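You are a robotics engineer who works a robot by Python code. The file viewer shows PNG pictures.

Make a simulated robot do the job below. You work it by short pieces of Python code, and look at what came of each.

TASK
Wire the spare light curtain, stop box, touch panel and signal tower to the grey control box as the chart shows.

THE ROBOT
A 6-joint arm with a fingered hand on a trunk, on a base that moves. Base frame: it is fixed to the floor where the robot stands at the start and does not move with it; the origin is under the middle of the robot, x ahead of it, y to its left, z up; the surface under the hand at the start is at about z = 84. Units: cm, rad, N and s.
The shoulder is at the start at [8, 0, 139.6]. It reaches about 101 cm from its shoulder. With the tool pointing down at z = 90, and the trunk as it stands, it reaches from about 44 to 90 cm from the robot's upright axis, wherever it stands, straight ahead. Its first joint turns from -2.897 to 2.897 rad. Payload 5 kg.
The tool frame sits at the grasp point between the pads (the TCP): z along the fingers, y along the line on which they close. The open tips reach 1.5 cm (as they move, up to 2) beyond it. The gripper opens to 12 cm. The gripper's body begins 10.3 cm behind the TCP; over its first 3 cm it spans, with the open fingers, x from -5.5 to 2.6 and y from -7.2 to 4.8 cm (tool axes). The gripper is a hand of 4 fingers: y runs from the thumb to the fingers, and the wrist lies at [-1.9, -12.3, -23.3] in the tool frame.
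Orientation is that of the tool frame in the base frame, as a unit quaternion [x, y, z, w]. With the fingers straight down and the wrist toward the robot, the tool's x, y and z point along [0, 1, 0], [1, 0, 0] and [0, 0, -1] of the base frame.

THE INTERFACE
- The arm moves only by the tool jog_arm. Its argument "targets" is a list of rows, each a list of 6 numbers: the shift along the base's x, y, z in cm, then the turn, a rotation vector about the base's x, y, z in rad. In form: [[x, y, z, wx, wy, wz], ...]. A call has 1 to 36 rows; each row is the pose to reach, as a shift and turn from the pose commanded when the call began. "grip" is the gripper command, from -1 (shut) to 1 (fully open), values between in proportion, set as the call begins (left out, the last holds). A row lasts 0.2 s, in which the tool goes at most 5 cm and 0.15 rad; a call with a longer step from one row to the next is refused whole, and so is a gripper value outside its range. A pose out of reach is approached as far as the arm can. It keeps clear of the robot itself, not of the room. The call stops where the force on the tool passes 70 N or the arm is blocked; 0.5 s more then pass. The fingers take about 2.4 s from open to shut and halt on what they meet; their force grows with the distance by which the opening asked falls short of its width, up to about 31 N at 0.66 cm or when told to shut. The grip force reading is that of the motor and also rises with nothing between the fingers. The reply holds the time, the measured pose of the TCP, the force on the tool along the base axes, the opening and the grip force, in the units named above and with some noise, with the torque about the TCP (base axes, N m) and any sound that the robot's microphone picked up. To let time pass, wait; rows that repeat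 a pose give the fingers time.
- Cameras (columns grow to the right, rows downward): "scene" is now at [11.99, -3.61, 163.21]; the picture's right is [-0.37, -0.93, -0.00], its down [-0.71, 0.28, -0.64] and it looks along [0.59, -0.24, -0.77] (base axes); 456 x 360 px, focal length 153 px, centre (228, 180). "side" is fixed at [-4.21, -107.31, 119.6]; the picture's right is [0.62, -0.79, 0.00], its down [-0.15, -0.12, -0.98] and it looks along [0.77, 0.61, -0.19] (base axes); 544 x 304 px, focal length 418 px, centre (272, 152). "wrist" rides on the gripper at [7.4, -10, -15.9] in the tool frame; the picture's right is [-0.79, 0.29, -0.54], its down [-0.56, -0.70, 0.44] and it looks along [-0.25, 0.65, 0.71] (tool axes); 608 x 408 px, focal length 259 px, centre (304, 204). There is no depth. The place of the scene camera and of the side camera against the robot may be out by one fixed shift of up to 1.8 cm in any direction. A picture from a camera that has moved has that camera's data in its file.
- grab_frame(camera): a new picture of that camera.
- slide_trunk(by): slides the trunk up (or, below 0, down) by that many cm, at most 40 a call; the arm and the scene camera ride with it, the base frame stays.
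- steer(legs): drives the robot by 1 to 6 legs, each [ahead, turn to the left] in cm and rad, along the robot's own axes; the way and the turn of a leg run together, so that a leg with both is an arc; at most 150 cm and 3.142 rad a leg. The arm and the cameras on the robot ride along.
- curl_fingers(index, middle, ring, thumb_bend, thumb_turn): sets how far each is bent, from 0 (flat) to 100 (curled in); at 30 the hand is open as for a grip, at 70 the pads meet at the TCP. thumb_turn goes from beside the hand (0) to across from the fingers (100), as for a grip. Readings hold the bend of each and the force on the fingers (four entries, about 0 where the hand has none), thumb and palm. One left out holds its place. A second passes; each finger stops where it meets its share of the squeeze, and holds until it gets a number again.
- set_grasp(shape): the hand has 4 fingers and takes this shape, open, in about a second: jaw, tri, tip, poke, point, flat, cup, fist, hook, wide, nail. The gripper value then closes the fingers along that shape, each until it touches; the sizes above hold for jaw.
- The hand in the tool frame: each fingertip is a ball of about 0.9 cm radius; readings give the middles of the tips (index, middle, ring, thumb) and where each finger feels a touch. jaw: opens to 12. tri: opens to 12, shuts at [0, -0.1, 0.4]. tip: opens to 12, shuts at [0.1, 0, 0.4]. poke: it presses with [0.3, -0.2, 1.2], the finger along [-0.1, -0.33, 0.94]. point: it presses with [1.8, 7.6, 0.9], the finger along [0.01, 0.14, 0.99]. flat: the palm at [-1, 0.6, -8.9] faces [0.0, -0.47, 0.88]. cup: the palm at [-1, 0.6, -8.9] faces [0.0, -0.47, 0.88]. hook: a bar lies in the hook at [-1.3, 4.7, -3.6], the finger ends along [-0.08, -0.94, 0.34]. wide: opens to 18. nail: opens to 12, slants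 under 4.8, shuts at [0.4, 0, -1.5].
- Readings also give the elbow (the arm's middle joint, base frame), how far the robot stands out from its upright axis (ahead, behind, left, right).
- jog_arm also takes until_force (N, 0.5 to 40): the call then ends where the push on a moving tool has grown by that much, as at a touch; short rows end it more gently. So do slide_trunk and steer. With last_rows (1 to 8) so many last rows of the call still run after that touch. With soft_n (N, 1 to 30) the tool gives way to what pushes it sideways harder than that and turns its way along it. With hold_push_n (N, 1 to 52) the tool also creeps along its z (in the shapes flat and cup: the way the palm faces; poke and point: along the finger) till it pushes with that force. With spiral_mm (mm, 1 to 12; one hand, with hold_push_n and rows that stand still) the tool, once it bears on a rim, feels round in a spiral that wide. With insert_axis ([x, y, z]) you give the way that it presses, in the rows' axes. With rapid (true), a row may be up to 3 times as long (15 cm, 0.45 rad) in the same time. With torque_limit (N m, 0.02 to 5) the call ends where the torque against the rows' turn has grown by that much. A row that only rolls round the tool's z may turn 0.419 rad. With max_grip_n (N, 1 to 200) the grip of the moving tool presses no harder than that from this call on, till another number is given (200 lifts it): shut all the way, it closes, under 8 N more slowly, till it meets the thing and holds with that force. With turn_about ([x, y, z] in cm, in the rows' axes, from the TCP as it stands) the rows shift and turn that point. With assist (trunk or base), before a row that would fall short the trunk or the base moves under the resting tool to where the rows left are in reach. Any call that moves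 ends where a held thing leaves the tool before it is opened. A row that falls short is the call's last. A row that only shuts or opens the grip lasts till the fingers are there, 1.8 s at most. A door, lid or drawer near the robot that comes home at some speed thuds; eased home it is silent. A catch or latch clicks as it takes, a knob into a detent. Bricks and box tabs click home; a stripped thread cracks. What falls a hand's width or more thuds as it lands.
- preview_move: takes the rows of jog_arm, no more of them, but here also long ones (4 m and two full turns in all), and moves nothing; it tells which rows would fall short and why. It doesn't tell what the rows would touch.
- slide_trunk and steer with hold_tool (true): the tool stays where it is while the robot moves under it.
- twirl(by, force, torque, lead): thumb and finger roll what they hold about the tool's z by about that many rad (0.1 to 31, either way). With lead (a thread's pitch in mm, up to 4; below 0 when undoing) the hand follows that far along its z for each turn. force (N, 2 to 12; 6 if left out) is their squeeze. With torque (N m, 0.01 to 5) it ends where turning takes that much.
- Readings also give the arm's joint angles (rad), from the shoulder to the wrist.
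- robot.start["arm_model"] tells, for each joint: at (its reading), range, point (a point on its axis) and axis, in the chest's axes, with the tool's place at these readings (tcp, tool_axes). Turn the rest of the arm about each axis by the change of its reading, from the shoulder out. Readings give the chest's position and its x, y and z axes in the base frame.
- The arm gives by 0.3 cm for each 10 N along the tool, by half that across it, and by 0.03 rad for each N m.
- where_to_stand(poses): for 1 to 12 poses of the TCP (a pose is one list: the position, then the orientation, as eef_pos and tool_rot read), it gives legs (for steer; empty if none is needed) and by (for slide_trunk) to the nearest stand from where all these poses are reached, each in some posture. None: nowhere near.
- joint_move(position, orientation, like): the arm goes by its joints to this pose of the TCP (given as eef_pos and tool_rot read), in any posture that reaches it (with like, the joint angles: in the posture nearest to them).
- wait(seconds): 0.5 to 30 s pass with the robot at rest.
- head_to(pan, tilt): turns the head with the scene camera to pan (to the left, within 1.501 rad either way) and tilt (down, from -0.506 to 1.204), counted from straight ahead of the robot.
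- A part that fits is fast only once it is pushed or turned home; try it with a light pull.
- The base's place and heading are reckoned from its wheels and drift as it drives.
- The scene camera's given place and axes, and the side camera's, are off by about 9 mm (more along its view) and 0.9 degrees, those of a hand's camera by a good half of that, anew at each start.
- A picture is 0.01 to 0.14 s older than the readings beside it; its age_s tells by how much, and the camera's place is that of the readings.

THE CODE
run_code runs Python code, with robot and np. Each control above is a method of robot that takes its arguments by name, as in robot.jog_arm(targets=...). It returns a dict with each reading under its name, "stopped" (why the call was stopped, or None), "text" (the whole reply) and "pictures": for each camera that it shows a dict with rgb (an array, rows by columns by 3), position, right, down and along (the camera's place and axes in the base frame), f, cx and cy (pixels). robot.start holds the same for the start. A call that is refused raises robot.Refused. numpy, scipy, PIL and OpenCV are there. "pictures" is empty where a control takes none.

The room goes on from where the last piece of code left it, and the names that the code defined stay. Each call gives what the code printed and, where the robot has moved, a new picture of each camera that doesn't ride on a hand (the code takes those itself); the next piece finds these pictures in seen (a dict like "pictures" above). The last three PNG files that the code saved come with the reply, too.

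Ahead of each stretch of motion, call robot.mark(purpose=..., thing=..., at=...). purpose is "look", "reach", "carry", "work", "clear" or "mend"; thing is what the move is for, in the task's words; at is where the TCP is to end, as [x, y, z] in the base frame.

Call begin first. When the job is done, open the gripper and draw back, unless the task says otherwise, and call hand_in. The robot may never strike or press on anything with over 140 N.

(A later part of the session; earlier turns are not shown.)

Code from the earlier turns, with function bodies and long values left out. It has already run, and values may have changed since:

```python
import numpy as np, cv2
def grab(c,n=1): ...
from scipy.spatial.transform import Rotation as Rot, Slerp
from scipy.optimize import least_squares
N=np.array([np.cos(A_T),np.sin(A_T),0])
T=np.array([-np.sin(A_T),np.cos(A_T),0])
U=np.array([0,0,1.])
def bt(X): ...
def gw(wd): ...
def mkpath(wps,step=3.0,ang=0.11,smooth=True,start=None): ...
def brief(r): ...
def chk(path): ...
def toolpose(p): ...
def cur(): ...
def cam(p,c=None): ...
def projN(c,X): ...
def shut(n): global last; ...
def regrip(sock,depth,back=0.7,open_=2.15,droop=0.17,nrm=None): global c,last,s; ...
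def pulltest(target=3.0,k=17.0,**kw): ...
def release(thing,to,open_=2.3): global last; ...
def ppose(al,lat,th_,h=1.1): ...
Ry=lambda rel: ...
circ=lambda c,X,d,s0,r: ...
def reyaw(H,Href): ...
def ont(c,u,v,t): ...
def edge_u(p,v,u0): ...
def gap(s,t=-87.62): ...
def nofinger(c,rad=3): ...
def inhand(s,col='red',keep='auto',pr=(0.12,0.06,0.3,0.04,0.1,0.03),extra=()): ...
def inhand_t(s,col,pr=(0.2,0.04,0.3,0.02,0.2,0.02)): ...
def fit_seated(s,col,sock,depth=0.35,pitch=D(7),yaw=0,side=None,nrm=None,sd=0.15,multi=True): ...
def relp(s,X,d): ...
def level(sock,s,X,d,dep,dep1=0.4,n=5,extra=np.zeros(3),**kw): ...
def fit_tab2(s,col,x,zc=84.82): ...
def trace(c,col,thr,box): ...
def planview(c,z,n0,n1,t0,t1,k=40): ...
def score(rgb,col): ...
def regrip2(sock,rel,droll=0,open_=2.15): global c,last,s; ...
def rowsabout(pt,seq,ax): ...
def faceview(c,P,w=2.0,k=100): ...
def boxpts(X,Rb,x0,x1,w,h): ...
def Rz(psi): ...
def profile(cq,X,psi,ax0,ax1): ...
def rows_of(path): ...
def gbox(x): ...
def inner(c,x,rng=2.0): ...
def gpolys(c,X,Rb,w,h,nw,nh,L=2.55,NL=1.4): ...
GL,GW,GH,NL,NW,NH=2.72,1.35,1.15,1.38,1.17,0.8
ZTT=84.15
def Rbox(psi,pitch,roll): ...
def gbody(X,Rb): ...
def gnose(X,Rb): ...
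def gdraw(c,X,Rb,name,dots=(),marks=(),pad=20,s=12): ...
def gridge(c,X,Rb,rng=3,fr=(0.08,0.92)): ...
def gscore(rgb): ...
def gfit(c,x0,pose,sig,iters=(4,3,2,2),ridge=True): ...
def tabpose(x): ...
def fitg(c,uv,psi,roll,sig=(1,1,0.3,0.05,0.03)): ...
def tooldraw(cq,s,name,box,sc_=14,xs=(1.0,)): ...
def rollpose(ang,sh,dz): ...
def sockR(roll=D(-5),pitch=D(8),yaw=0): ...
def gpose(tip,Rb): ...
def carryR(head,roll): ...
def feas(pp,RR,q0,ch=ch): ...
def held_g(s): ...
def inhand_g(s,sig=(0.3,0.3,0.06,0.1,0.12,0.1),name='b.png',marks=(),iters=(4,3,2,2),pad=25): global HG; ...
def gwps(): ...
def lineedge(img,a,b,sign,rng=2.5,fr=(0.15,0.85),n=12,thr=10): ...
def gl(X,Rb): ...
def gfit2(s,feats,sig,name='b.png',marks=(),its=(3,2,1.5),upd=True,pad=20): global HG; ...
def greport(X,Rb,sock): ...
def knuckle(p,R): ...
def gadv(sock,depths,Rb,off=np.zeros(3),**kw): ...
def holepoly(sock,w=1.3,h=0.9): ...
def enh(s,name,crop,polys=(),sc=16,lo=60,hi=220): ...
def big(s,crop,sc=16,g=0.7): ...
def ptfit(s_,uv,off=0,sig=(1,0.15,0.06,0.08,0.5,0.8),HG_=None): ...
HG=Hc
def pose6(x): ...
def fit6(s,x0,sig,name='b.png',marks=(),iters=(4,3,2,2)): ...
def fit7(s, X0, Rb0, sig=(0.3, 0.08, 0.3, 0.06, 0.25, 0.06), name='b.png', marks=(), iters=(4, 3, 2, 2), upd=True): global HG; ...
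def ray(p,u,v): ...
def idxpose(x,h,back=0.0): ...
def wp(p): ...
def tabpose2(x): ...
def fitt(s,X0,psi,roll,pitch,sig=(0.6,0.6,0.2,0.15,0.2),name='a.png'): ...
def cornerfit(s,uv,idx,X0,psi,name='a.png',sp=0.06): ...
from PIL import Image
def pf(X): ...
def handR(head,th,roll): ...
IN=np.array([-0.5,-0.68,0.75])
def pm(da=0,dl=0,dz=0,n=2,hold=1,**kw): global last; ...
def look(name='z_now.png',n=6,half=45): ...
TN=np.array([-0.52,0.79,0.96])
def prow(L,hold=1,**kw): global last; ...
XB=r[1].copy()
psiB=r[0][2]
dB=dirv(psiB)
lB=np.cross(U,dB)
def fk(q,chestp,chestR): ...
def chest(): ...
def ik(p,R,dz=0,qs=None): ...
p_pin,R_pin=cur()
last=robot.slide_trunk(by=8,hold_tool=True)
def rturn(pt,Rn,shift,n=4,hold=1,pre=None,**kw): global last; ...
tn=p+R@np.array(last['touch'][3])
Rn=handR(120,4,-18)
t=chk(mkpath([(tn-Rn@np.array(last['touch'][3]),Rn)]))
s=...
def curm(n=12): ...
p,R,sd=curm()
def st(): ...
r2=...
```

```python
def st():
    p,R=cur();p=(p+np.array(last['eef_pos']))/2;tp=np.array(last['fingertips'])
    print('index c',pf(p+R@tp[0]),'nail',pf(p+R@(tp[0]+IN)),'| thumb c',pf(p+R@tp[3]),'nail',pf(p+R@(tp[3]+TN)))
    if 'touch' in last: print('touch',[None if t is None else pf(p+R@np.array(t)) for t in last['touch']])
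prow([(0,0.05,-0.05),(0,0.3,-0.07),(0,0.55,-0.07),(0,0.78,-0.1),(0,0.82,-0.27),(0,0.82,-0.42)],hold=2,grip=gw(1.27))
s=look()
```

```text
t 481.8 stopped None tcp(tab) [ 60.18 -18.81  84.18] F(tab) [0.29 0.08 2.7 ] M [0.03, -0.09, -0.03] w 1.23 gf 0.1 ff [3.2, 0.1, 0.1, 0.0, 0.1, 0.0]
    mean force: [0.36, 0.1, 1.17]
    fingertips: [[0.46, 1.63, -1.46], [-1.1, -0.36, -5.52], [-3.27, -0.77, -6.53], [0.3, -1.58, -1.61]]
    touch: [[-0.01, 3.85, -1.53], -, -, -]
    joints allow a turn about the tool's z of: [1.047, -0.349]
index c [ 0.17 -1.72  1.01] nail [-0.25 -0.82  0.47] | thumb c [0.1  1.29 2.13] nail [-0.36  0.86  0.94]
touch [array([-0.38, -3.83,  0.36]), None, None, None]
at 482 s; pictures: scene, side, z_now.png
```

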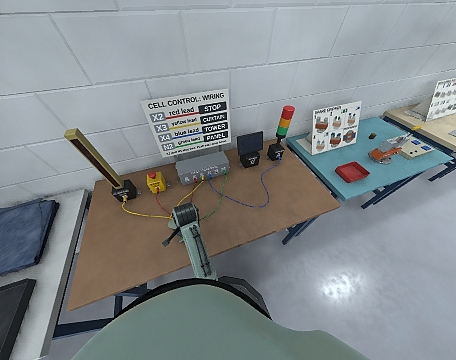

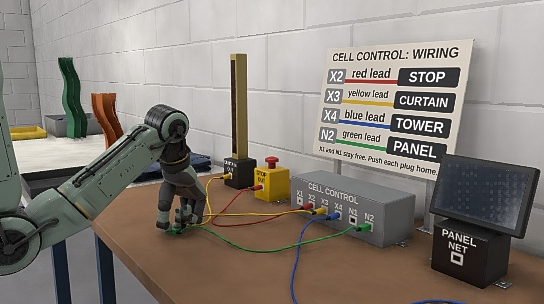

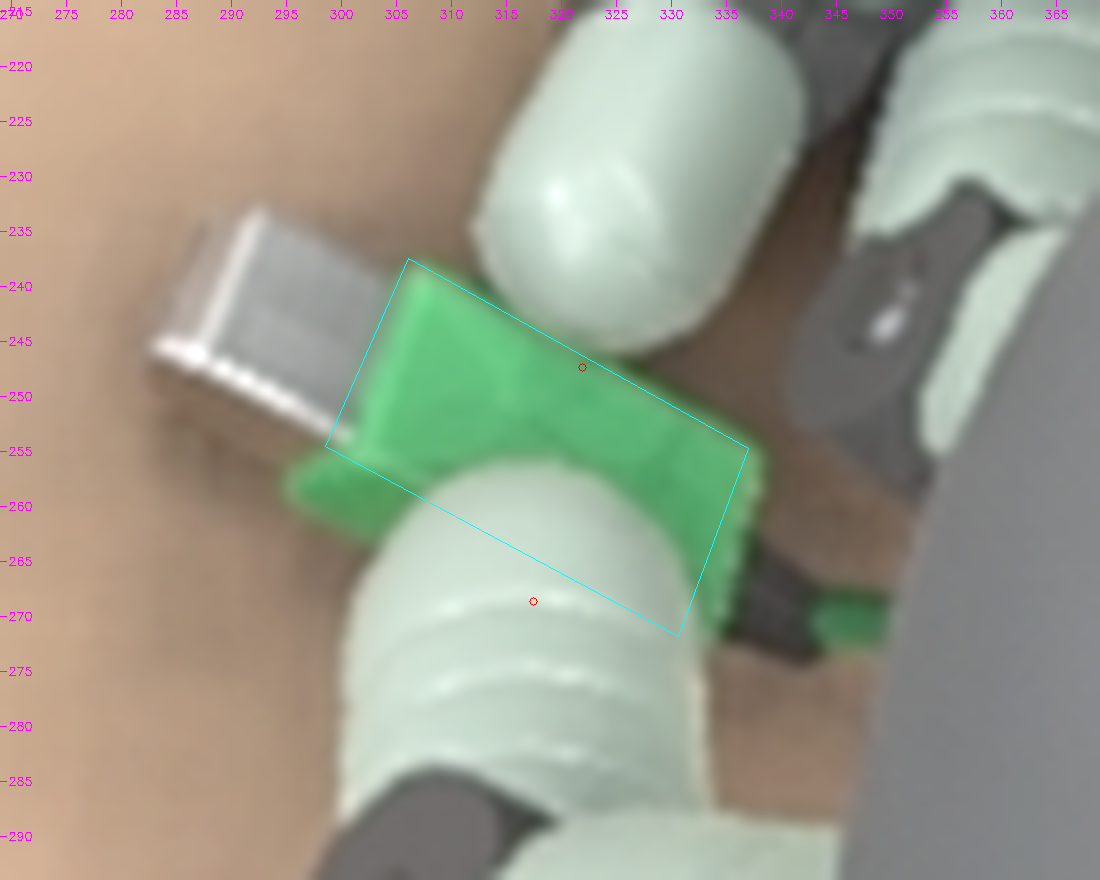

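```python
p,R=cur();tp=np.array(last['fingertips']);ci=p+R@tp[0]
Rn=handR(120.5,16,2)
t=chk(mkpath([(ci-Rn@tp[0],Rn)]));print(t)
print('pred thumb',pf(ci+Rn@(np.array([0.3,-1.77,-1.65])-np.array([0.46,1.8,-1.48]))))
if 'every row' in t:
    rturn(ci,Rn,(-0.38,0.24,0.1),n=5,hold=2,grip=gw(1.6))
    s=look()
```

```text
every row is in reach
pred thumb [0.03 1.88 1.07]
t 483.3 stopped None tcp(tab) [ 60.4  -18.76  83.65] F(tab) [-0.14 -0.25  0.9 ] M [-0.02, -0.02, 0.01] w 1.71 gf 0.1 ff [0.0, 0.0, 0.0, 0.0, 0.0, 0.1]
    mean force: [-0.03, -0.29, 0.17]
    fingertips: [[0.5, 1.77, -1.49], [-1.1, -0.36, -5.52], [-3.27, -0.77, -6.53], [0.32, -1.84, -1.6]]
    joints allow a turn about the tool's z of: [1.571, -0.873]
index c [-0.17 -1.59  1.18] nail [-0.43 -0.93  0.3 ] | thumb c [-0.28  2.03  1.1 ] nail [-0.54  1.2   0.07]
at 483 s; pictures: scene, side, z_now.png
```

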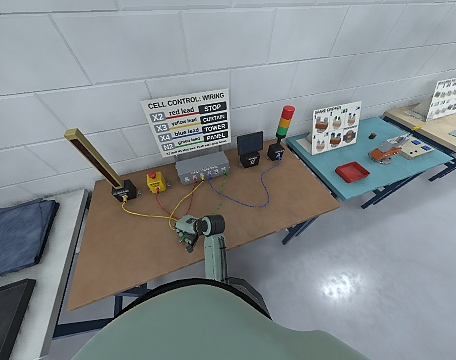

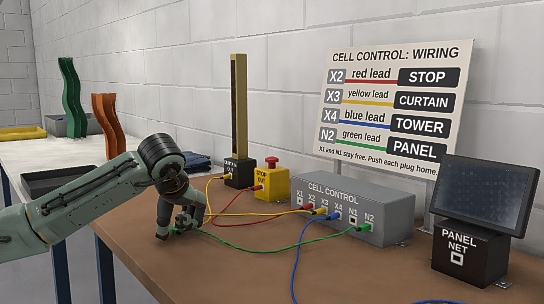

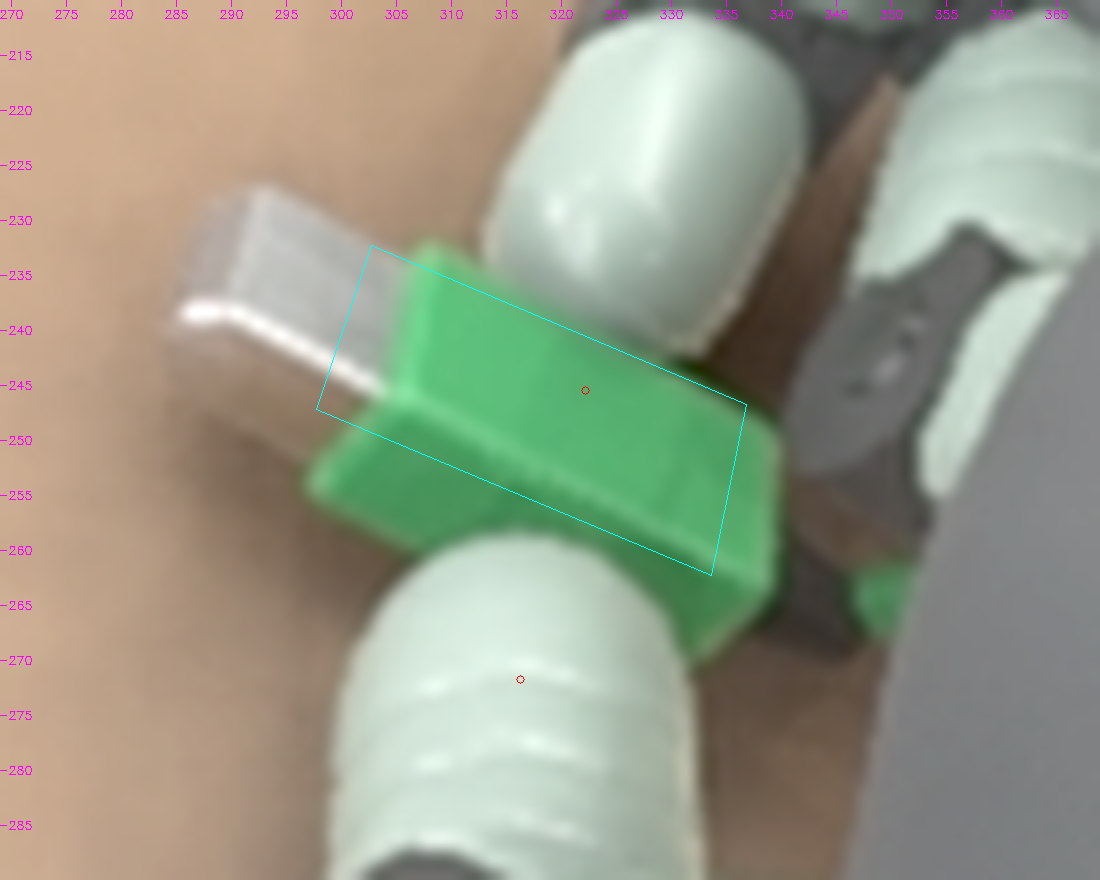

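```python
r2=cornerfit(s,np.array([[293,227],[289.7,238.3],[308,232.3],[304.8,246.3],[297,254.5],[339.8,249.5],[339,262]]),[0,1,2,3,4,5,6],XB,psiB,'a.png',sp=0.3)
print(pf(r2[1]))
sd=grab('side',6);Image.fromarray(big(sd,(150,195,250,255),10)).save('side_z.png')
```

```text
[ 60.37 -18.91  85.03] head 123.8 roll 8.0 nose-up 9.5 [-0.5  0.1 -0.3  0.2 -0.1  0.1  0.4 -0.6  0.5 -0.2  0.  -0.4 -0.   0.9  0.3]
  tip 0 in plug [ 0.08 -1.61  0.57] h 1.23
  tip 3 in plug [ 0.06  1.96 -0.01] h 1.15
[-0.27  0.16  0.88]
at 483 s; pictures: a.png, side_z.png
```

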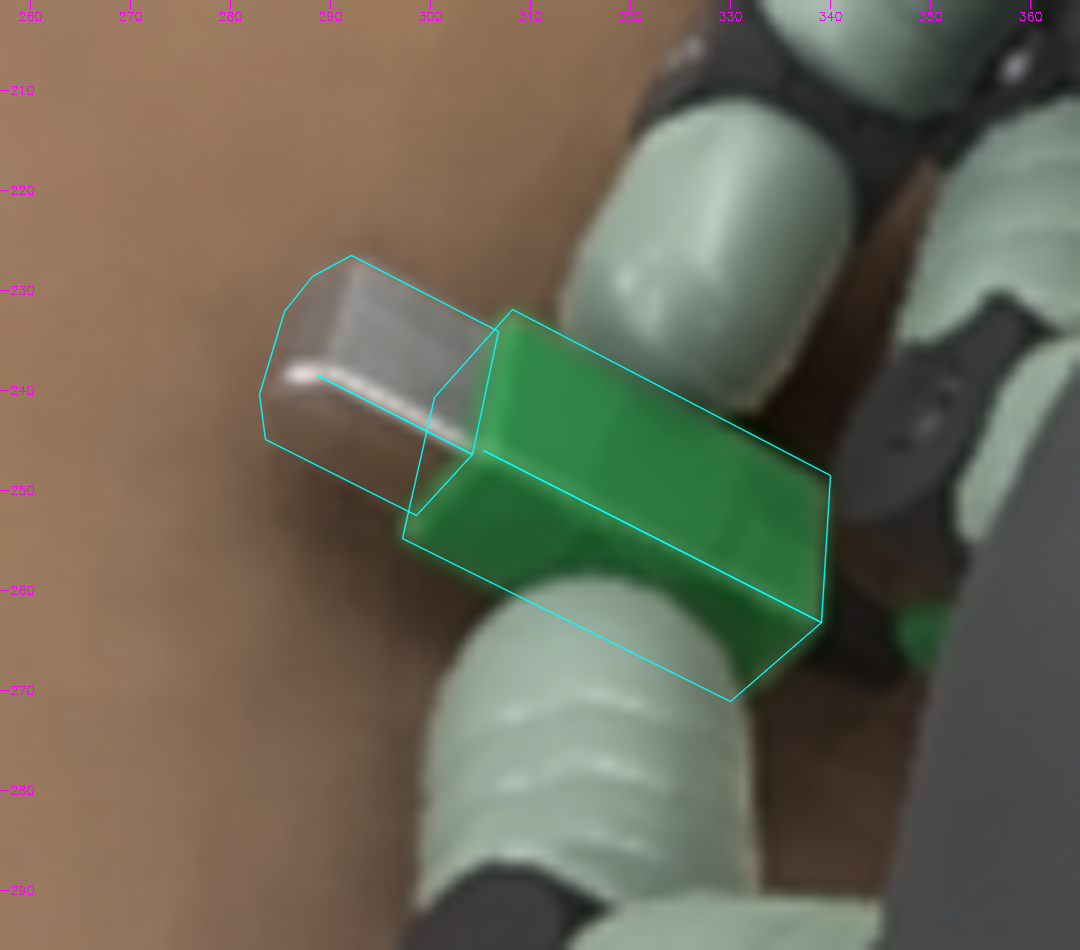

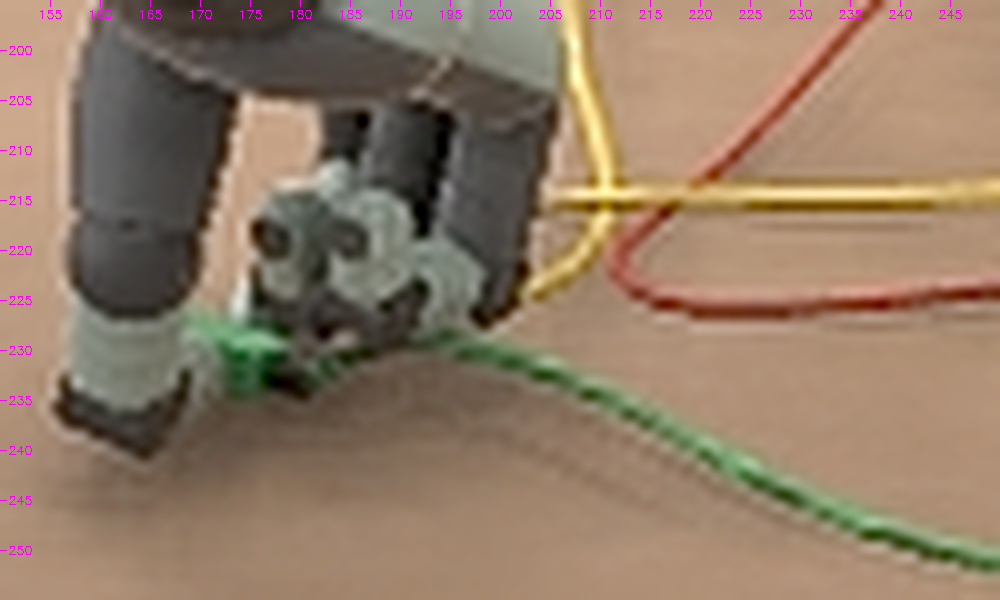

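```python
p,R=cur();tp=np.array(last['fingertips']);cm=p+R@((tp[0]+tp[3])/2)
Rn=handR(122,21,2)
t=chk(mkpath([(cm-Rn@((tp[0]+tp[3])/2),Rn)]));print(t)
rturn(cm,Rn,(-0.2,0.0,-0.12),n=2,hold=2)
s=look()
sd=grab('side',6);Image.fromarray(big(sd,(150,195,250,255),10)).save('side_z.png')
```

```text
every row is in reach
t 484.2 stopped None tcp(tab) [ 60.24 -18.98  83.5 ] F(tab) [0.65 0.28 2.2 ] M [-0.01, 0.04, 0.0] w 1.73 gf 0.0 ff [0.1, 0.1, 0.1, 0.0, 2.4, 0.1]
    mean force: [0.27, 0.36, 2.42]
    fingertips: [[0.5, 1.77, -1.49], [-1.1, -0.36, -5.52], [-3.27, -0.77, -6.53], [0.36, -1.79, -1.66]]
    touch: [-, -, -, [-0.33, -2.03, -0.82]]
    joints allow a turn about the tool's z of: [1.396, -0.698]
index c [-0.3  -1.45  1.  ] nail [-0.51 -0.8   0.1 ] | thumb c [-0.51  2.11  1.01] nail [-0.65  1.29 -0.05]
touch [None, None, None, array([-0.86,  2.32, -0.03])]
at 484 s; pictures: scene, side, z_now.png, side_z.png
```

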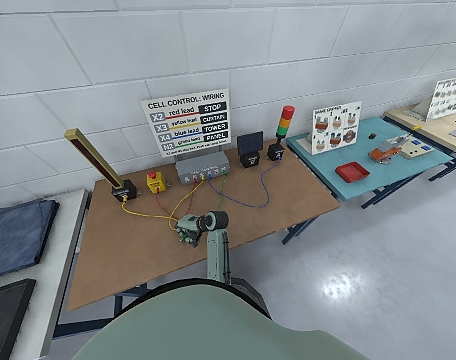

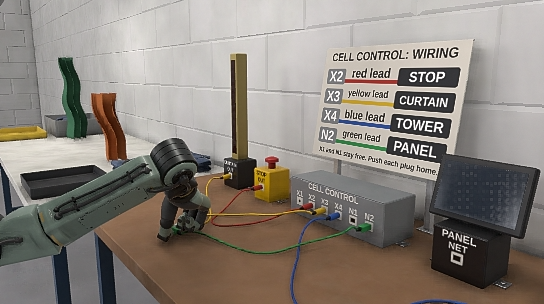

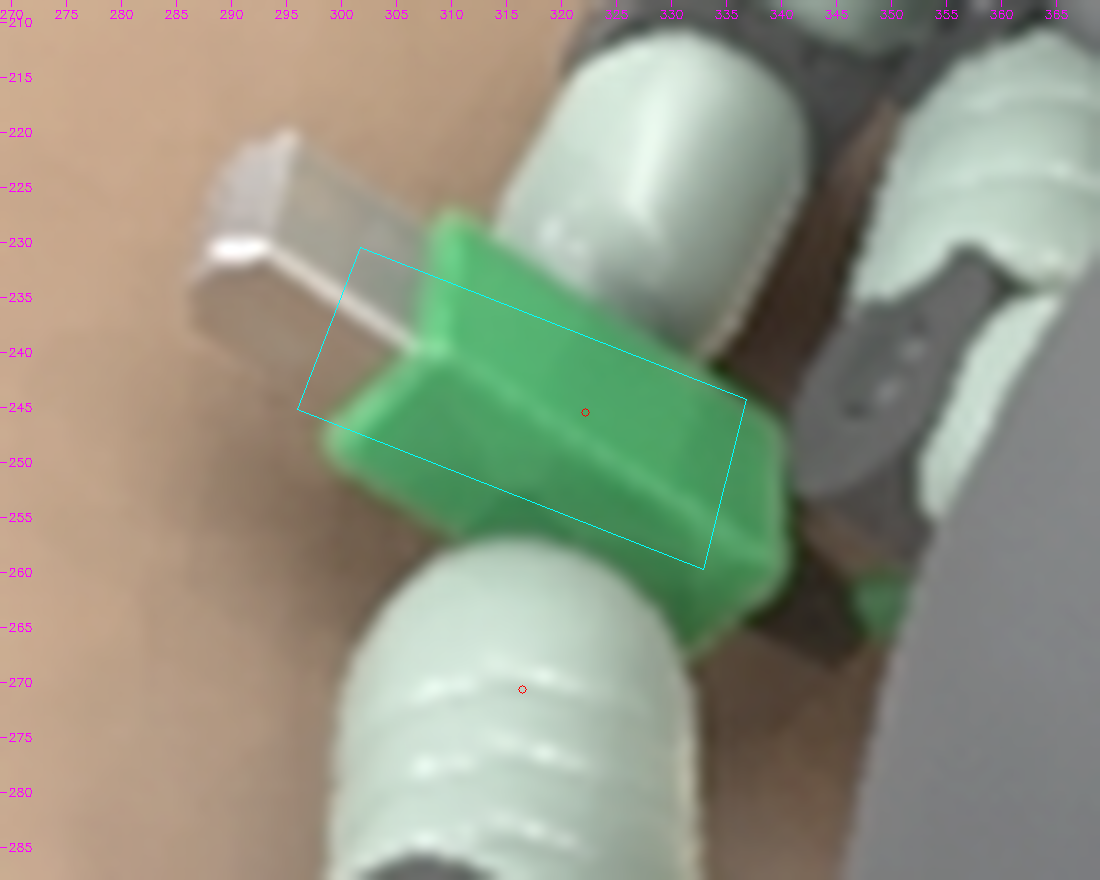

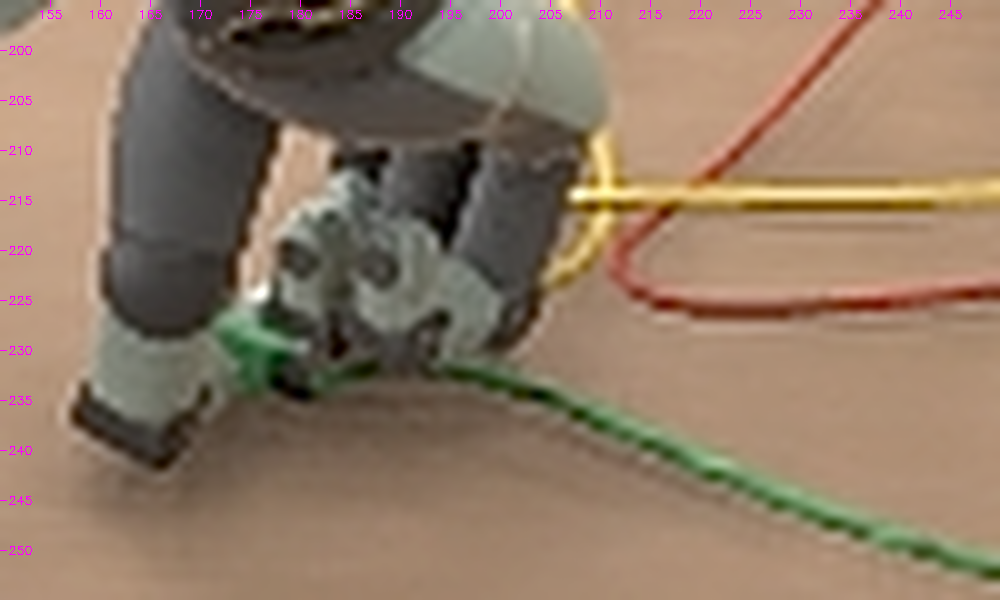

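```python
r2=cornerfit(s,np.array([[295.7,220.5],[293,230.3],[310,227.5],[308.3,239.5],[298.7,248.5],[339.8,246.5],[340.2,258.5]]),[0,1,2,3,4,5,6],XB,psiB,'a.png',sp=0.5)
print(pf(r2[1]))
# how plug A sat in its good grip
print(HG['c'],np.degrees(Rot.from_matrix(HG['R']).as_rotvec()),HG['R'])
print(s['R'].T@(r2[1]-s['tcp']),s['R'].T@r2[2]@np.diag([1,-1,-1]))
```

```text
[ 60.4  -18.94  85.31] head 124.1 roll 15.1 nose-up 20.4 [-0.6 -0.1 -0.   0.3  0.  -0.4  0.2 -0.5  0.2  0.   0.2 -0.1  0.1  0.6  0.4]
  tip 0 in plug [-0.08 -1.6   0.33] h 1.04
  tip 3 in plug [-0.15  1.85 -0.57] h 1.04
[-0.31  0.15  1.16]
[ 0.47 -0.3  -1.36] [  4.37 -15.19  -0.5 ] [[ 0.97 -0.   -0.26]
 [-0.02  1.   -0.07]
 [ 0.26  0.08  0.96]]
[ 0.55  0.14 -1.65] [[ 1.    0.02 -0.01]
 [-0.02  0.95 -0.3 ]
 [ 0.01  0.3   0.95]]
at 484 s; pictures: a.png
```

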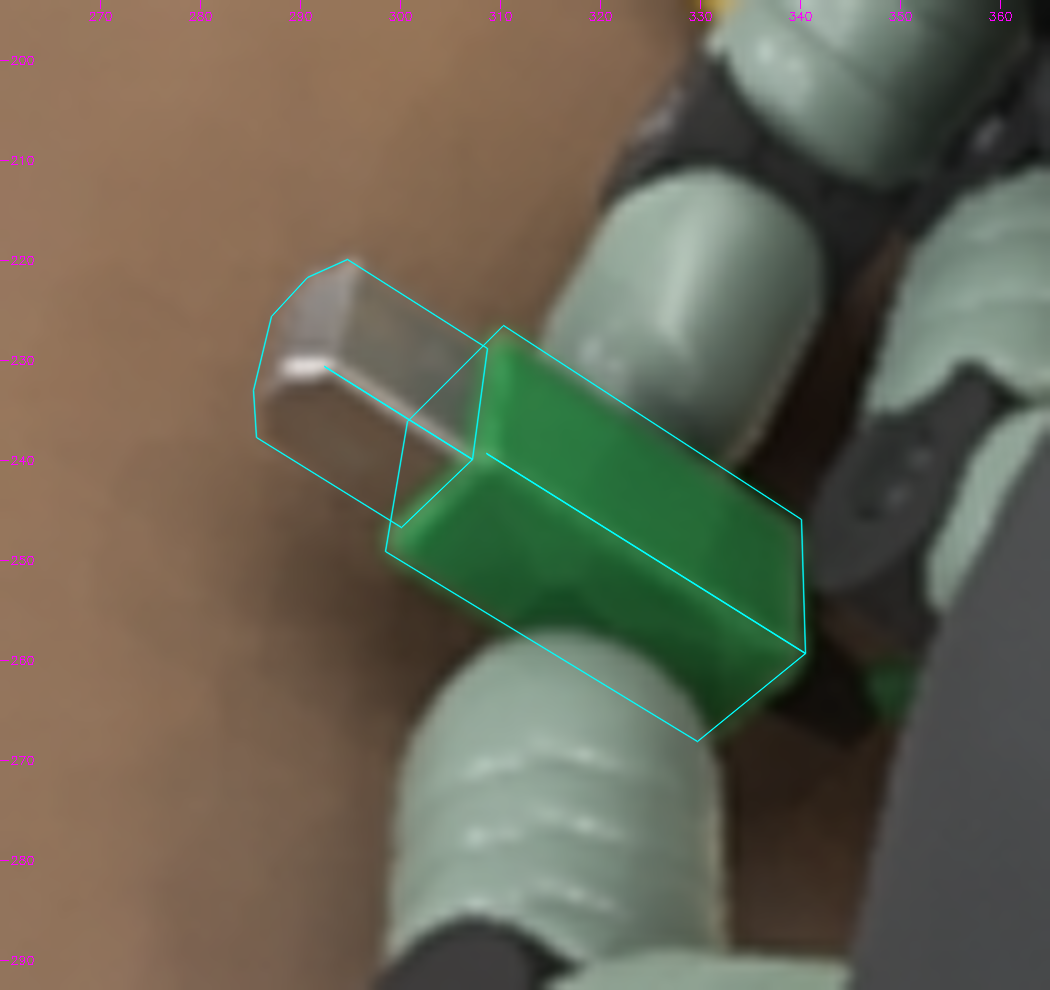

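```python
p,R=cur();tp=np.array(last['fingertips']);ci=p+R@tp[0]
Rn=handR(123,20,-6)
t=chk(mkpath([(ci-Rn@tp[0],Rn)]));print(t)
rturn(ci,Rn,(0,0.0,0.07),n=2,hold=0)
shut(4);st()
s=look()
```

```text
every row is in reach
t 484.9 stopped None tcp(tab) [ 60.29 -19.01  83.75] F(tab) [ 0.25 -0.14 -0.8 ] M [0.0, -0.01, -0.04] w 1.65 gf 0.0 ff [0.0, 0.0, 0.0, 0.0, 0.0, 0.0]
    fingertips: [[0.5, 1.77, -1.49], [-1.1, -0.36, -5.52], [-3.27, -0.77, -6.53], [0.2, -1.85, -1.61]]
    joints allow a turn about the tool's z of: [1.222, -0.524]
index c [-0.33 -1.58  1.05] nail [-0.55 -0.82  0.24] | thumb c [-0.7   2.01  1.41] nail [-0.84  1.33  0.26]
t 486.2 stopped None tcp(tab) [ 60.27 -19.01  83.77] F(tab) [-0.72  0.74 -0.5 ] M [-0.01, 0.0, 0.0] w 1.2 gf 4.5 ff [3.4, 0.0, 0.0, 0.1, 3.5, 0.0]
    mean force: [0.17, 0.03, -0.38]
    fingertips: [[0.5, 1.56, -1.47], [-1.13, -0.4, -6.3], [-3.28, -0.81, -7.17], [0.28, -1.51, -1.76]]
    touch: [[0.52, 0.8, -1.74], -, -, [0.32, -0.84, -1.51]]
    joints allow a turn about the tool's z of: [1.222, -0.524]
[array([ 61.64, -18.17,  85.24]), array([ 59.26, -20.07,  85.73])]
index c [-0.31 -1.36  1.05] nail [-0.54 -0.61  0.24] | thumb c [-0.66  1.67  1.54] nail [-0.81  0.98  0.39]
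touch [array([-0.4 , -0.63,  1.38]), None, None, array([-0.53,  1.02,  1.26])]
at 486 s; pictures: scene, side, z_now.png
```

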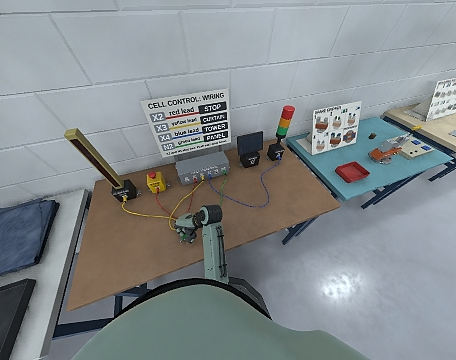

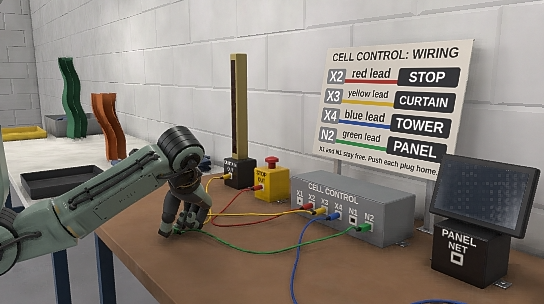

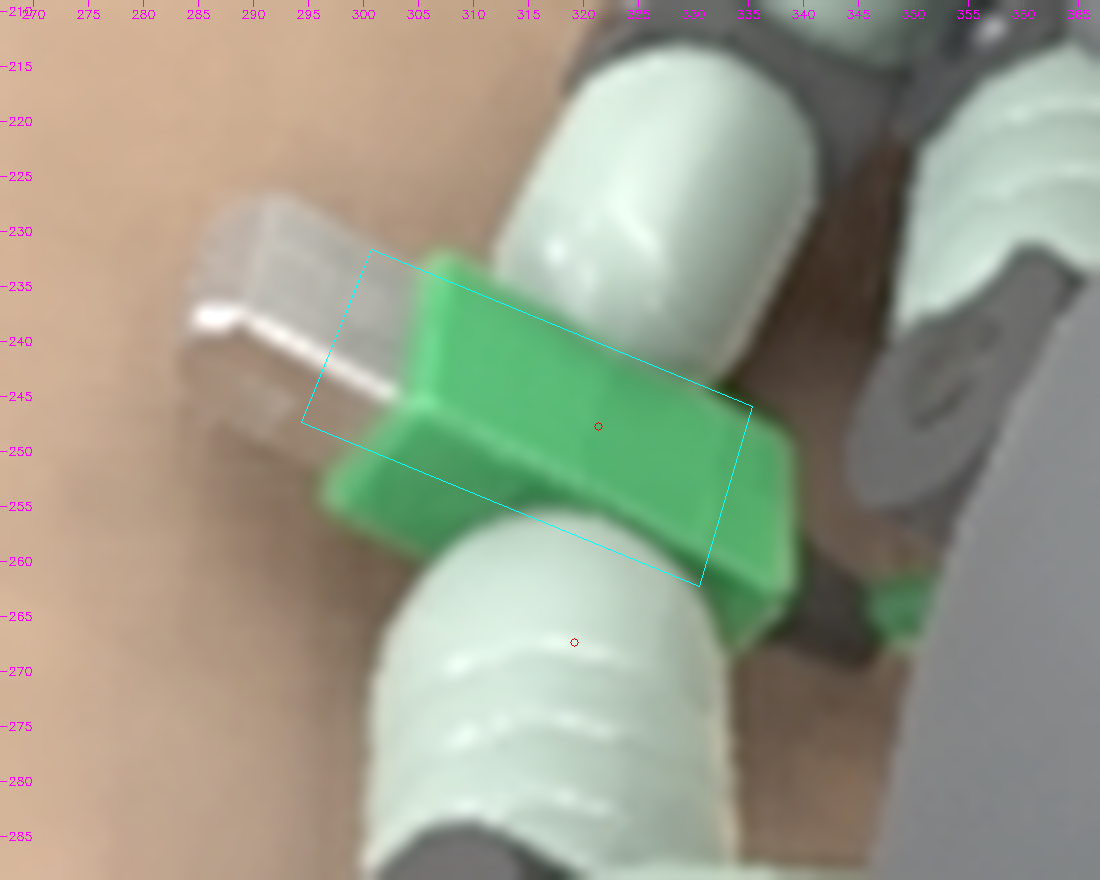

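```python
Pm7=np.array([(GL/2+NL-0.22,-NW/2+.03,NH/2),(GL/2+NL-0.22,NW/2-.03,NH/2),(GL/2,-GW/2+.04,GH/2-.02),(GL/2,GW/2-.04,GH/2-.02),(GL/2,GW/2-.02,-GH/2+.04),(-GL/2,-GW/2+.04,GH/2-.02),(-GL/2,GW/2-.04,GH/2-.02),(-GL/2,GW/2-.02,-GH/2+.04)])
def handfit(s,uv,idx,X0,Rb0,name='a.png'):
    # free pose from corners; the two pads lie equally far from the middle plane. Rb: axis, left, up
    c=cam(s);tipsW=[s['tcp']+s['R']@s['tips'][i] for i in (0,3)]
    pose=lambda x:(X0+x[:3],Rb0@Rot.from_rotvec(x[3:]).as_matrix())
    def res(x):
        X,Rb=pose(x);return np.r_[(projN(c,X+Pm7[idx]@Rb.T)-uv).ravel()/0.5,((tipsW[0]+tipsW[1])/2-X)@Rb[:,1]/0.06]
    o=least_squares(res,np.zeros(6));X,Rb=pose(o.x)
    d=Rb[:,0];print(bt(X),'head %.1f nose-up %.1f roll %.1f'%(np.degrees(np.arctan2(d@T,d@N)),np.degrees(np.arcsin(d[2])),np.degrees(np.arcsin(Rb[2,1]))),(o.fun*0.5).round(1))
    print(' tips in plug',[Rb.T@(q-X) for q in tipsW],'lowest corner h %.2f'%(X[2]-abs(Rb[2,0])*GL/2-abs(Rb[2,1])*GW/2-abs(Rb[2,2])*GH/2-ZTT))
    Rt=s['R'].T@Rb@np.diag([1,-1,-1]);print(' in tool',s['R'].T@(X-s['tcp']),np.degrees(Rot.from_matrix(Rt).as_rotvec()))
    if name: gdraw(c,X,Rb,name,pad=25,s=10)
    return X,Rb
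uv=np.array([[292.3,226.8],[289.3,238],[307.3,232],[304.8,245.8],[296.5,254.7],[339,249],[339,262.5],[333,268.5]])
Xh,Rh=handfit(s,uv[:7],[0,1,2,3,4,5,6],r2[1],r2[2])
r3=cornerfit(s,uv[:7],[0,1,2,3,4,5,6],XB,psiB,'b.png',sp=0.5)
sd=grab('side',6);Image.fromarray(big(sd,(150,195,250,255),10)).save('side_z.png')
```

```text
[ 60.32 -19.06  85.28] head 125.1 nose-up 16.0 roll 16.4 [-0.5 -0.1 -0.2  0.2  0.   0.2  0.4 -0.3  0.4 -0.3  0.1 -0.  -0.2  0.3 -0. ]
 tips in plug [array([-0.04, -1.53,  0.44]), array([-0.08,  1.53,  0.04])] lowest corner h 0.04
 in tool [ 0.43 -0.03 -1.38] [12.57 -4.85 -3.2 ]
[ 60.35 -19.05  85.24] head 125.0 roll 17.1 nose-up 15.7 [-0.4 -0.  -0.2  0.2  0.   0.2  0.3 -0.3  0.4 -0.4  0.1 -0.  -0.3  0.2  0.3]
  tip 0 in plug [-0.02 -1.5   0.47] h 1.09
  tip 3 in plug [-0.07  1.57  0.07] h 1.58
at 486 s; pictures: a.png, b.png, side_z.png
```

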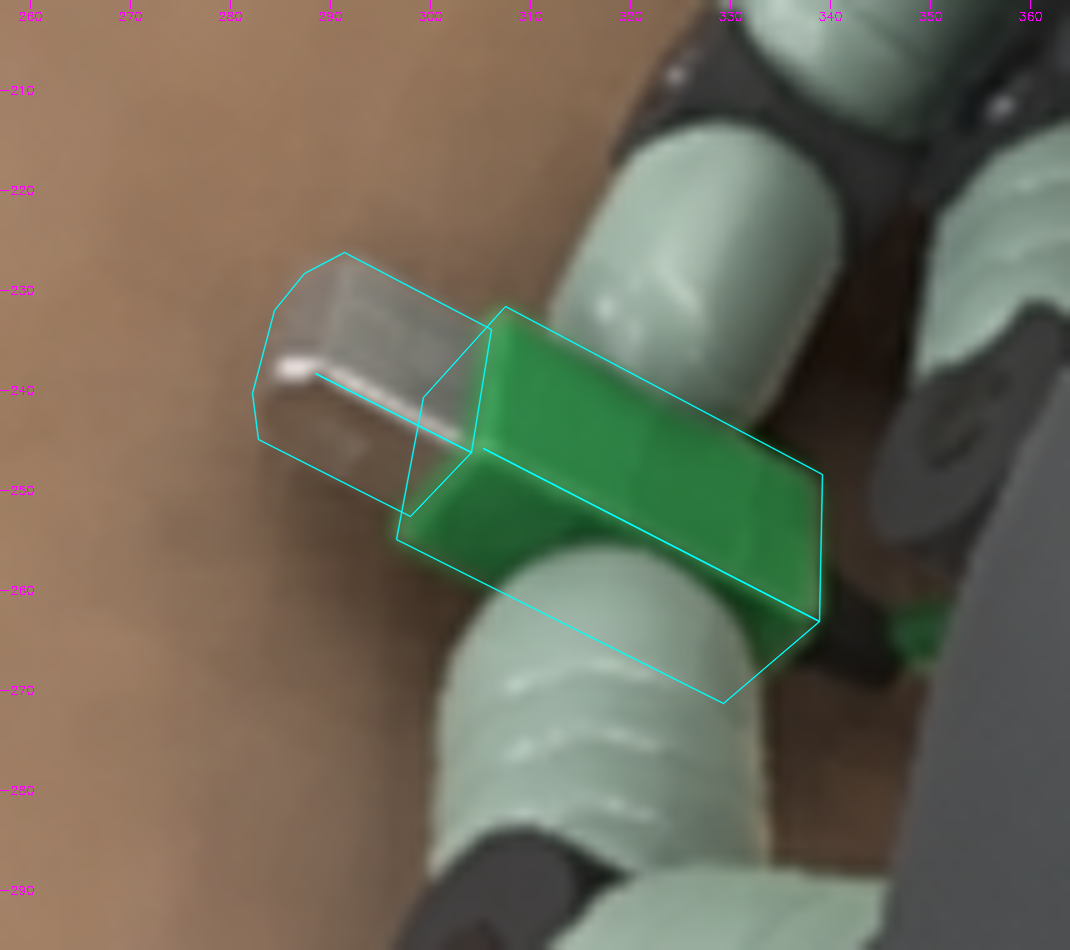

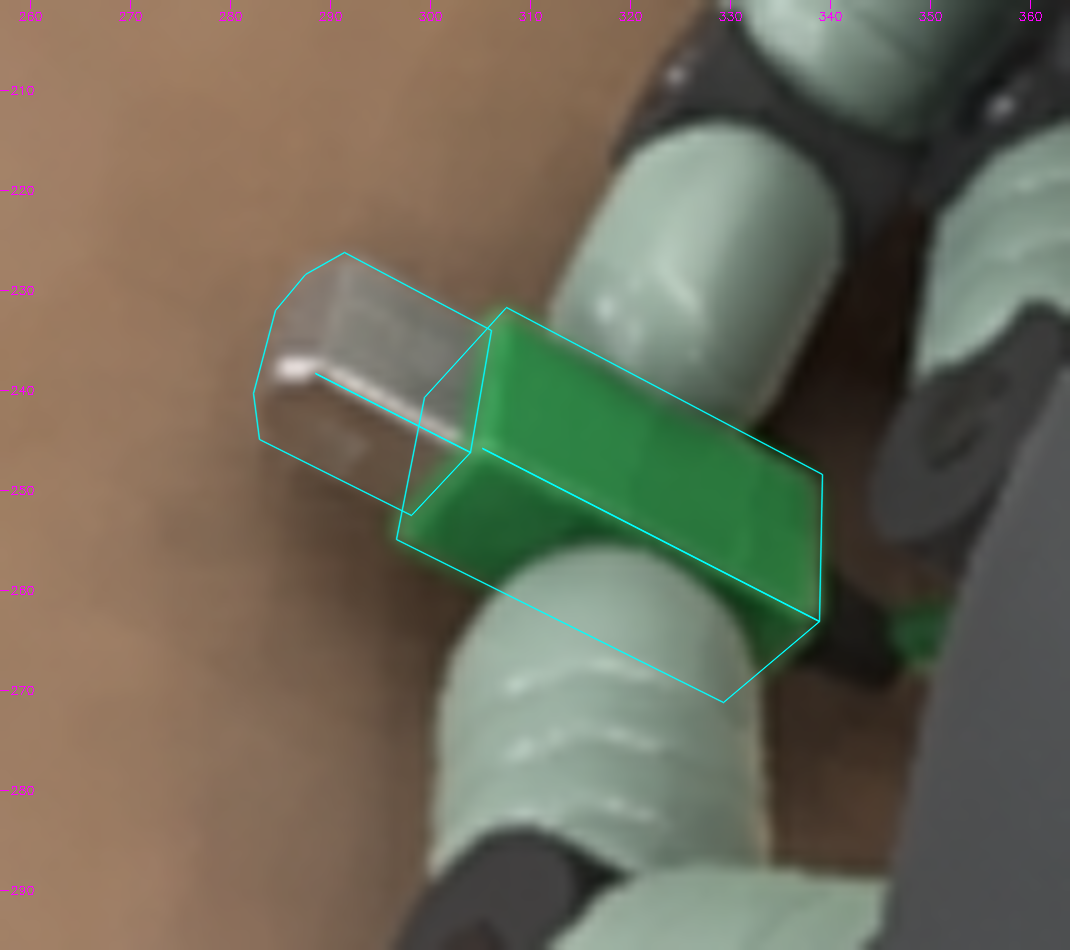

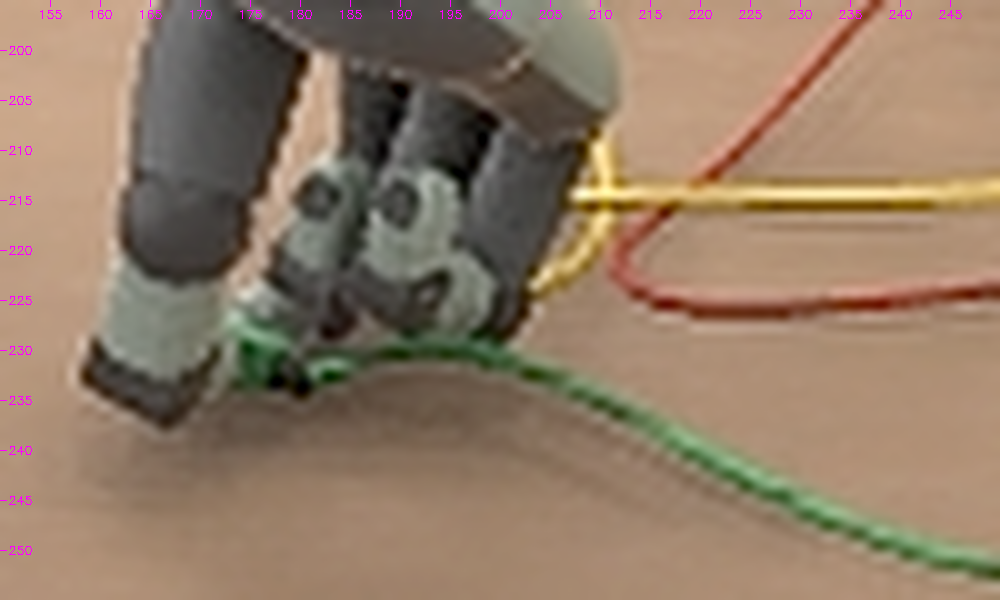

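```python
p,R=cur();tp=np.array(last['fingertips']);cm=p+R@((tp[0]+tp[3])/2)
Rn=handR(123,25,4)
t=chk(mkpath([(cm-Rn@((tp[0]+tp[3])/2),Rn)]));print(t)
rturn(cm,Rn,(0,0.0,-0.24),n=4,hold=2,max_grip_n=4)
s=look()
sd=grab('side',6);Image.fromarray(big(sd,(150,195,250,255),10)).save('side_z.png')
```

```text
every row is in reach
t 487.6 stopped None tcp(tab) [ 60.31 -18.68  83.6 ] F(tab) [-1.62  1.01  1.8 ] M [-0.02, 0.02, 0.0] w 1.25 gf 4.0 ff [3.4, 0.0, 0.0, 0.1, 4.9, 0.0]
    mean force: [-0.45, -0.53, 2.09]
    fingertips: [[0.46, 1.38, -1.54], [-1.02, -0.31, -6.37], [-3.36, -0.7, -7.29], [0.28, -1.51, -1.76]]
    touch: [[0.52, 0.78, -1.69], -, -, [0.21, -0.97, -1.43]]
    joints allow a turn about the tool's z of: [1.396, -0.698]
index c [-0.34 -1.24  1.2 ] nail [-0.48 -0.63  0.27] | thumb c [-0.65  1.64  1.13] nail [-0.7   0.78  0.09]
touch [array([-0.36, -0.64,  1.32]), None, None, array([-0.56,  1.08,  0.84])]
at 488 s; pictures: scene, side, z_now.png, side_z.png
```

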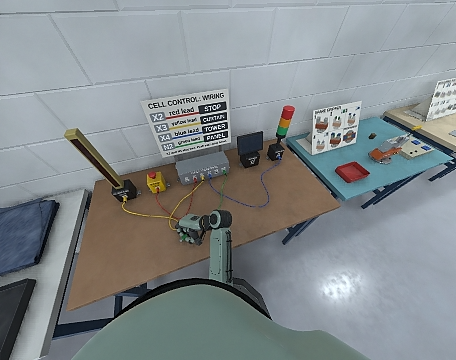

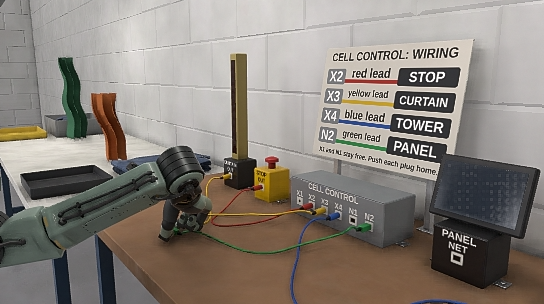

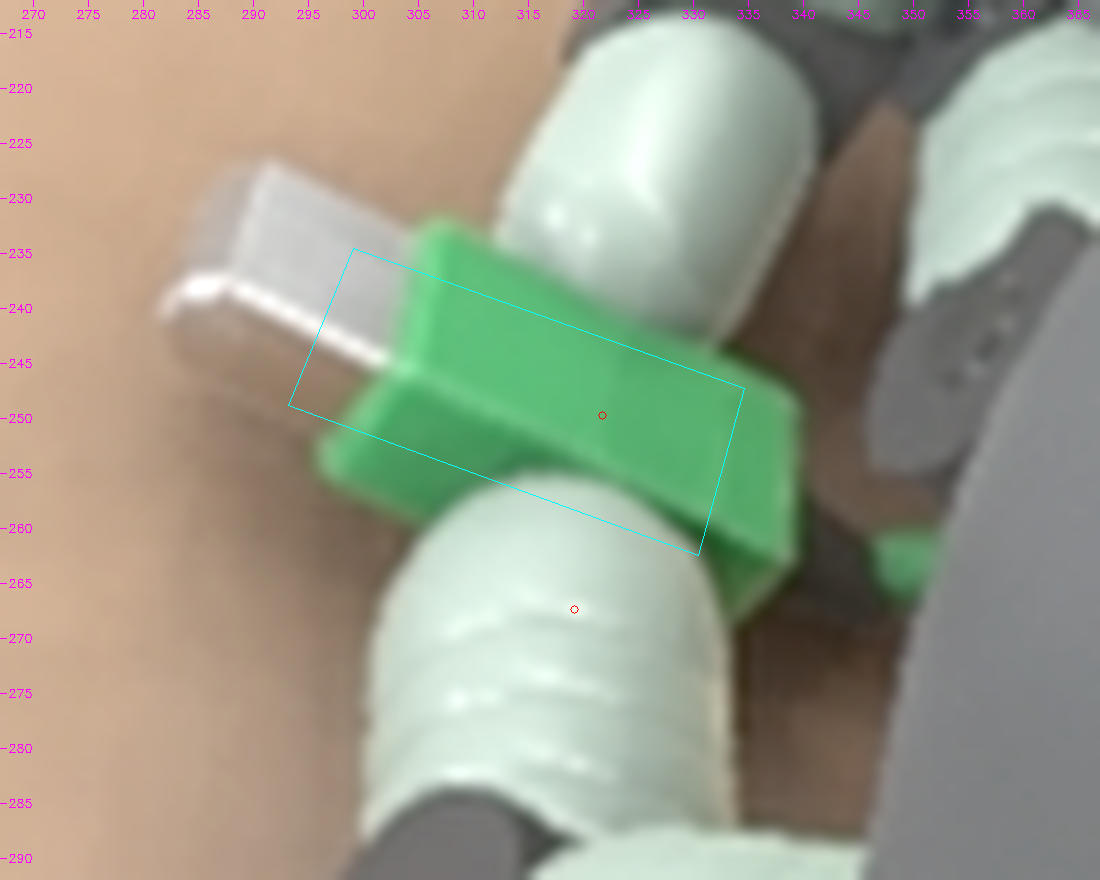

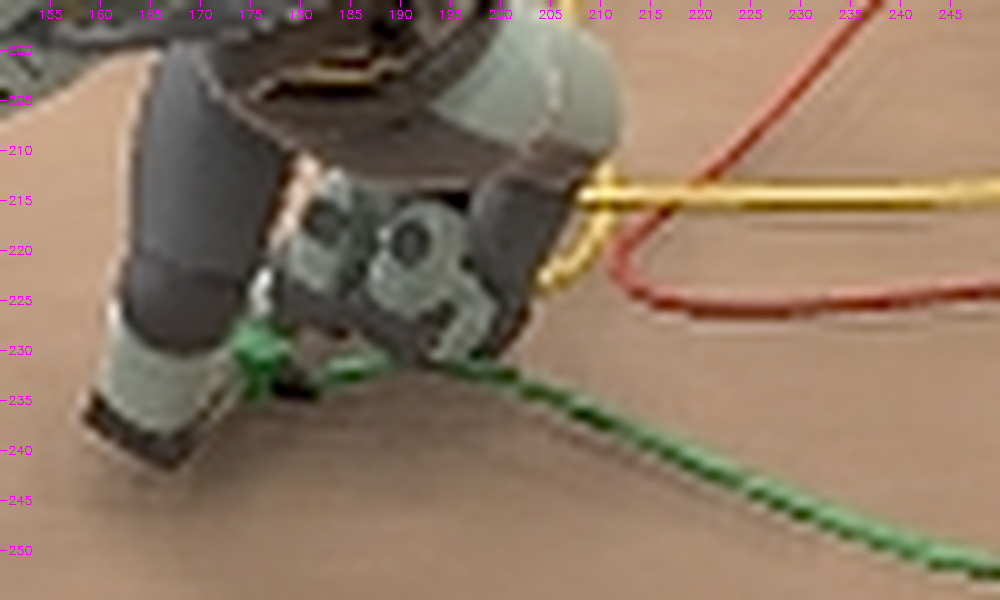

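```python
uv=np.array([[291.5,226.6],[288,238],[306.8,231.8],[303.8,245.6],[296.2,254.7],[339.6,248.5],[339,262.5],[333.3,268.5]])
Xh,Rh=handfit(s,uv[:7],[0,1,2,3,4,5,6],Xh,Rh)
print(R@np.array([1,0,0]),np.degrees(np.arcsin(s['R'][2,0])))
```

```text
[ 60.43 -19.02  85.3 ] head 127.5 nose-up 17.8 roll 5.6 [-0.4  0.  -0.1  0.2  0.1  0.1  0.3 -0.2  0.3 -0.4  0.1  0.1 -0.2  0.1 -0. ]
 tips in plug [array([-0.12, -1.44,  0.32]), array([-0.17,  1.44, -0.04])] lowest corner h 0.12
 in tool [ 0.5 -0.1 -1.5] [11.17 -7.16 -2.38]
[-0.25  0.9   0.34] 24.902958397131236
at 488 s; pictures: a.png
```

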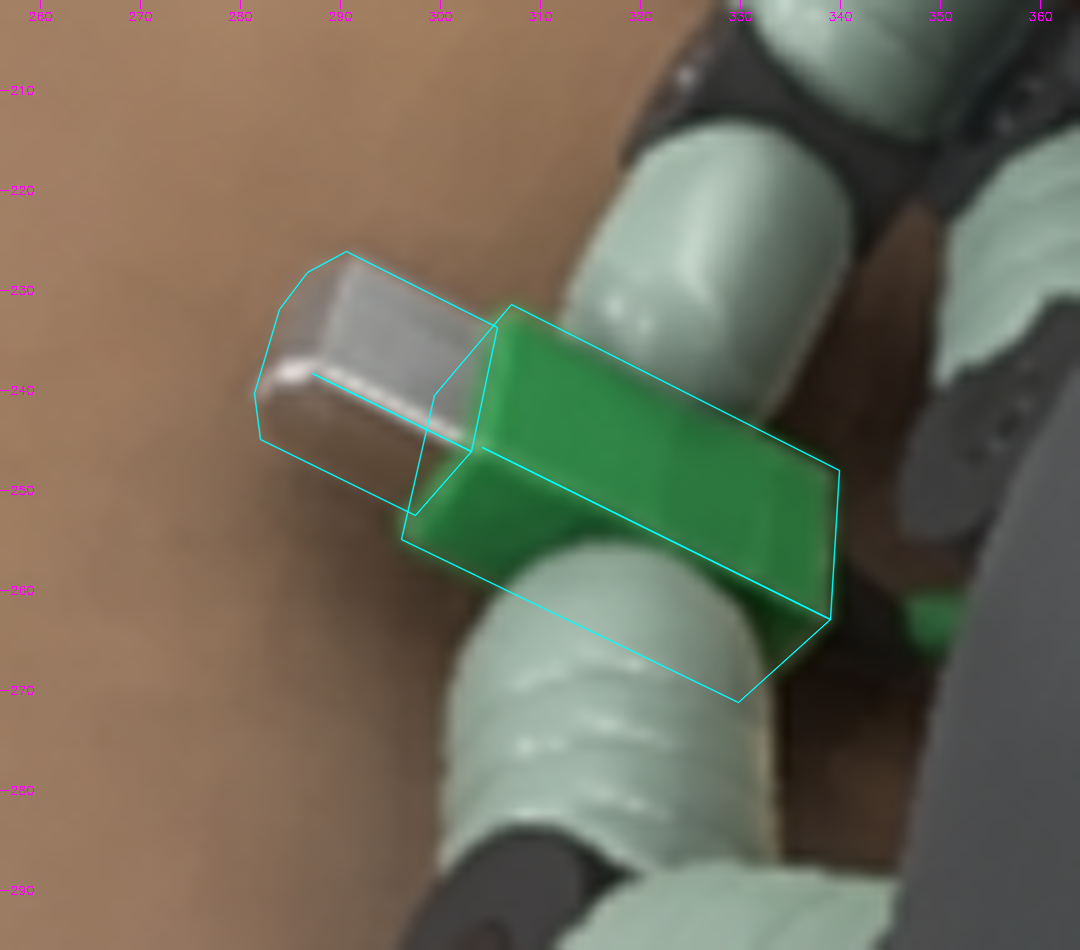

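```python
p,R=cur();tp=np.array(last['fingertips']);cm=p+R@((tp[0]+tp[3])/2)
Rn=handR(124,32,2)
t=chk(mkpath([(cm-Rn@((tp[0]+tp[3])/2),Rn)]));print(t)
rturn(cm,Rn,(0,0.0,-0.03),n=3,hold=2,max_grip_n=4,until_force=4)
s=look()
sd=grab('side',6);Image.fromarray(big(sd,(150,195,250,255),10)).save('side_z.png')
```

```text
every row is in reach
t 488.8 stopped None tcp(tab) [ 60.07 -18.71  83.63] F(tab) [-0.29 -0.08  2.3 ] M [-0.02, 0.04, 0.04] w 1.25 gf 3.7 ff [3.4, 0.1, 0.0, 0.0, 3.5, 0.1]
    mean force: [-0.03, -0.44, 1.77]
    fingertips: [[0.46, 1.38, -1.54], [-1.02, -0.31, -6.37], [-3.36, -0.7, -7.29], [0.28, -1.51, -1.76]]
    touch: [[0.45, 0.67, -1.68], -, -, [0.37, -0.87, -1.64]]
    joints allow a turn about the tool's z of: [1.396, -0.698]
index c [-0.31 -1.07  1.12] nail [-0.36 -0.42  0.2 ] | thumb c [-0.68  1.81  1.12] nail [-0.58  0.99  0.06]
touch [array([-0.42, -0.36,  1.21]), None, None, array([-0.51,  1.17,  1.09])]
at 489 s; pictures: scene, side, z_now.png, side_z.png
```

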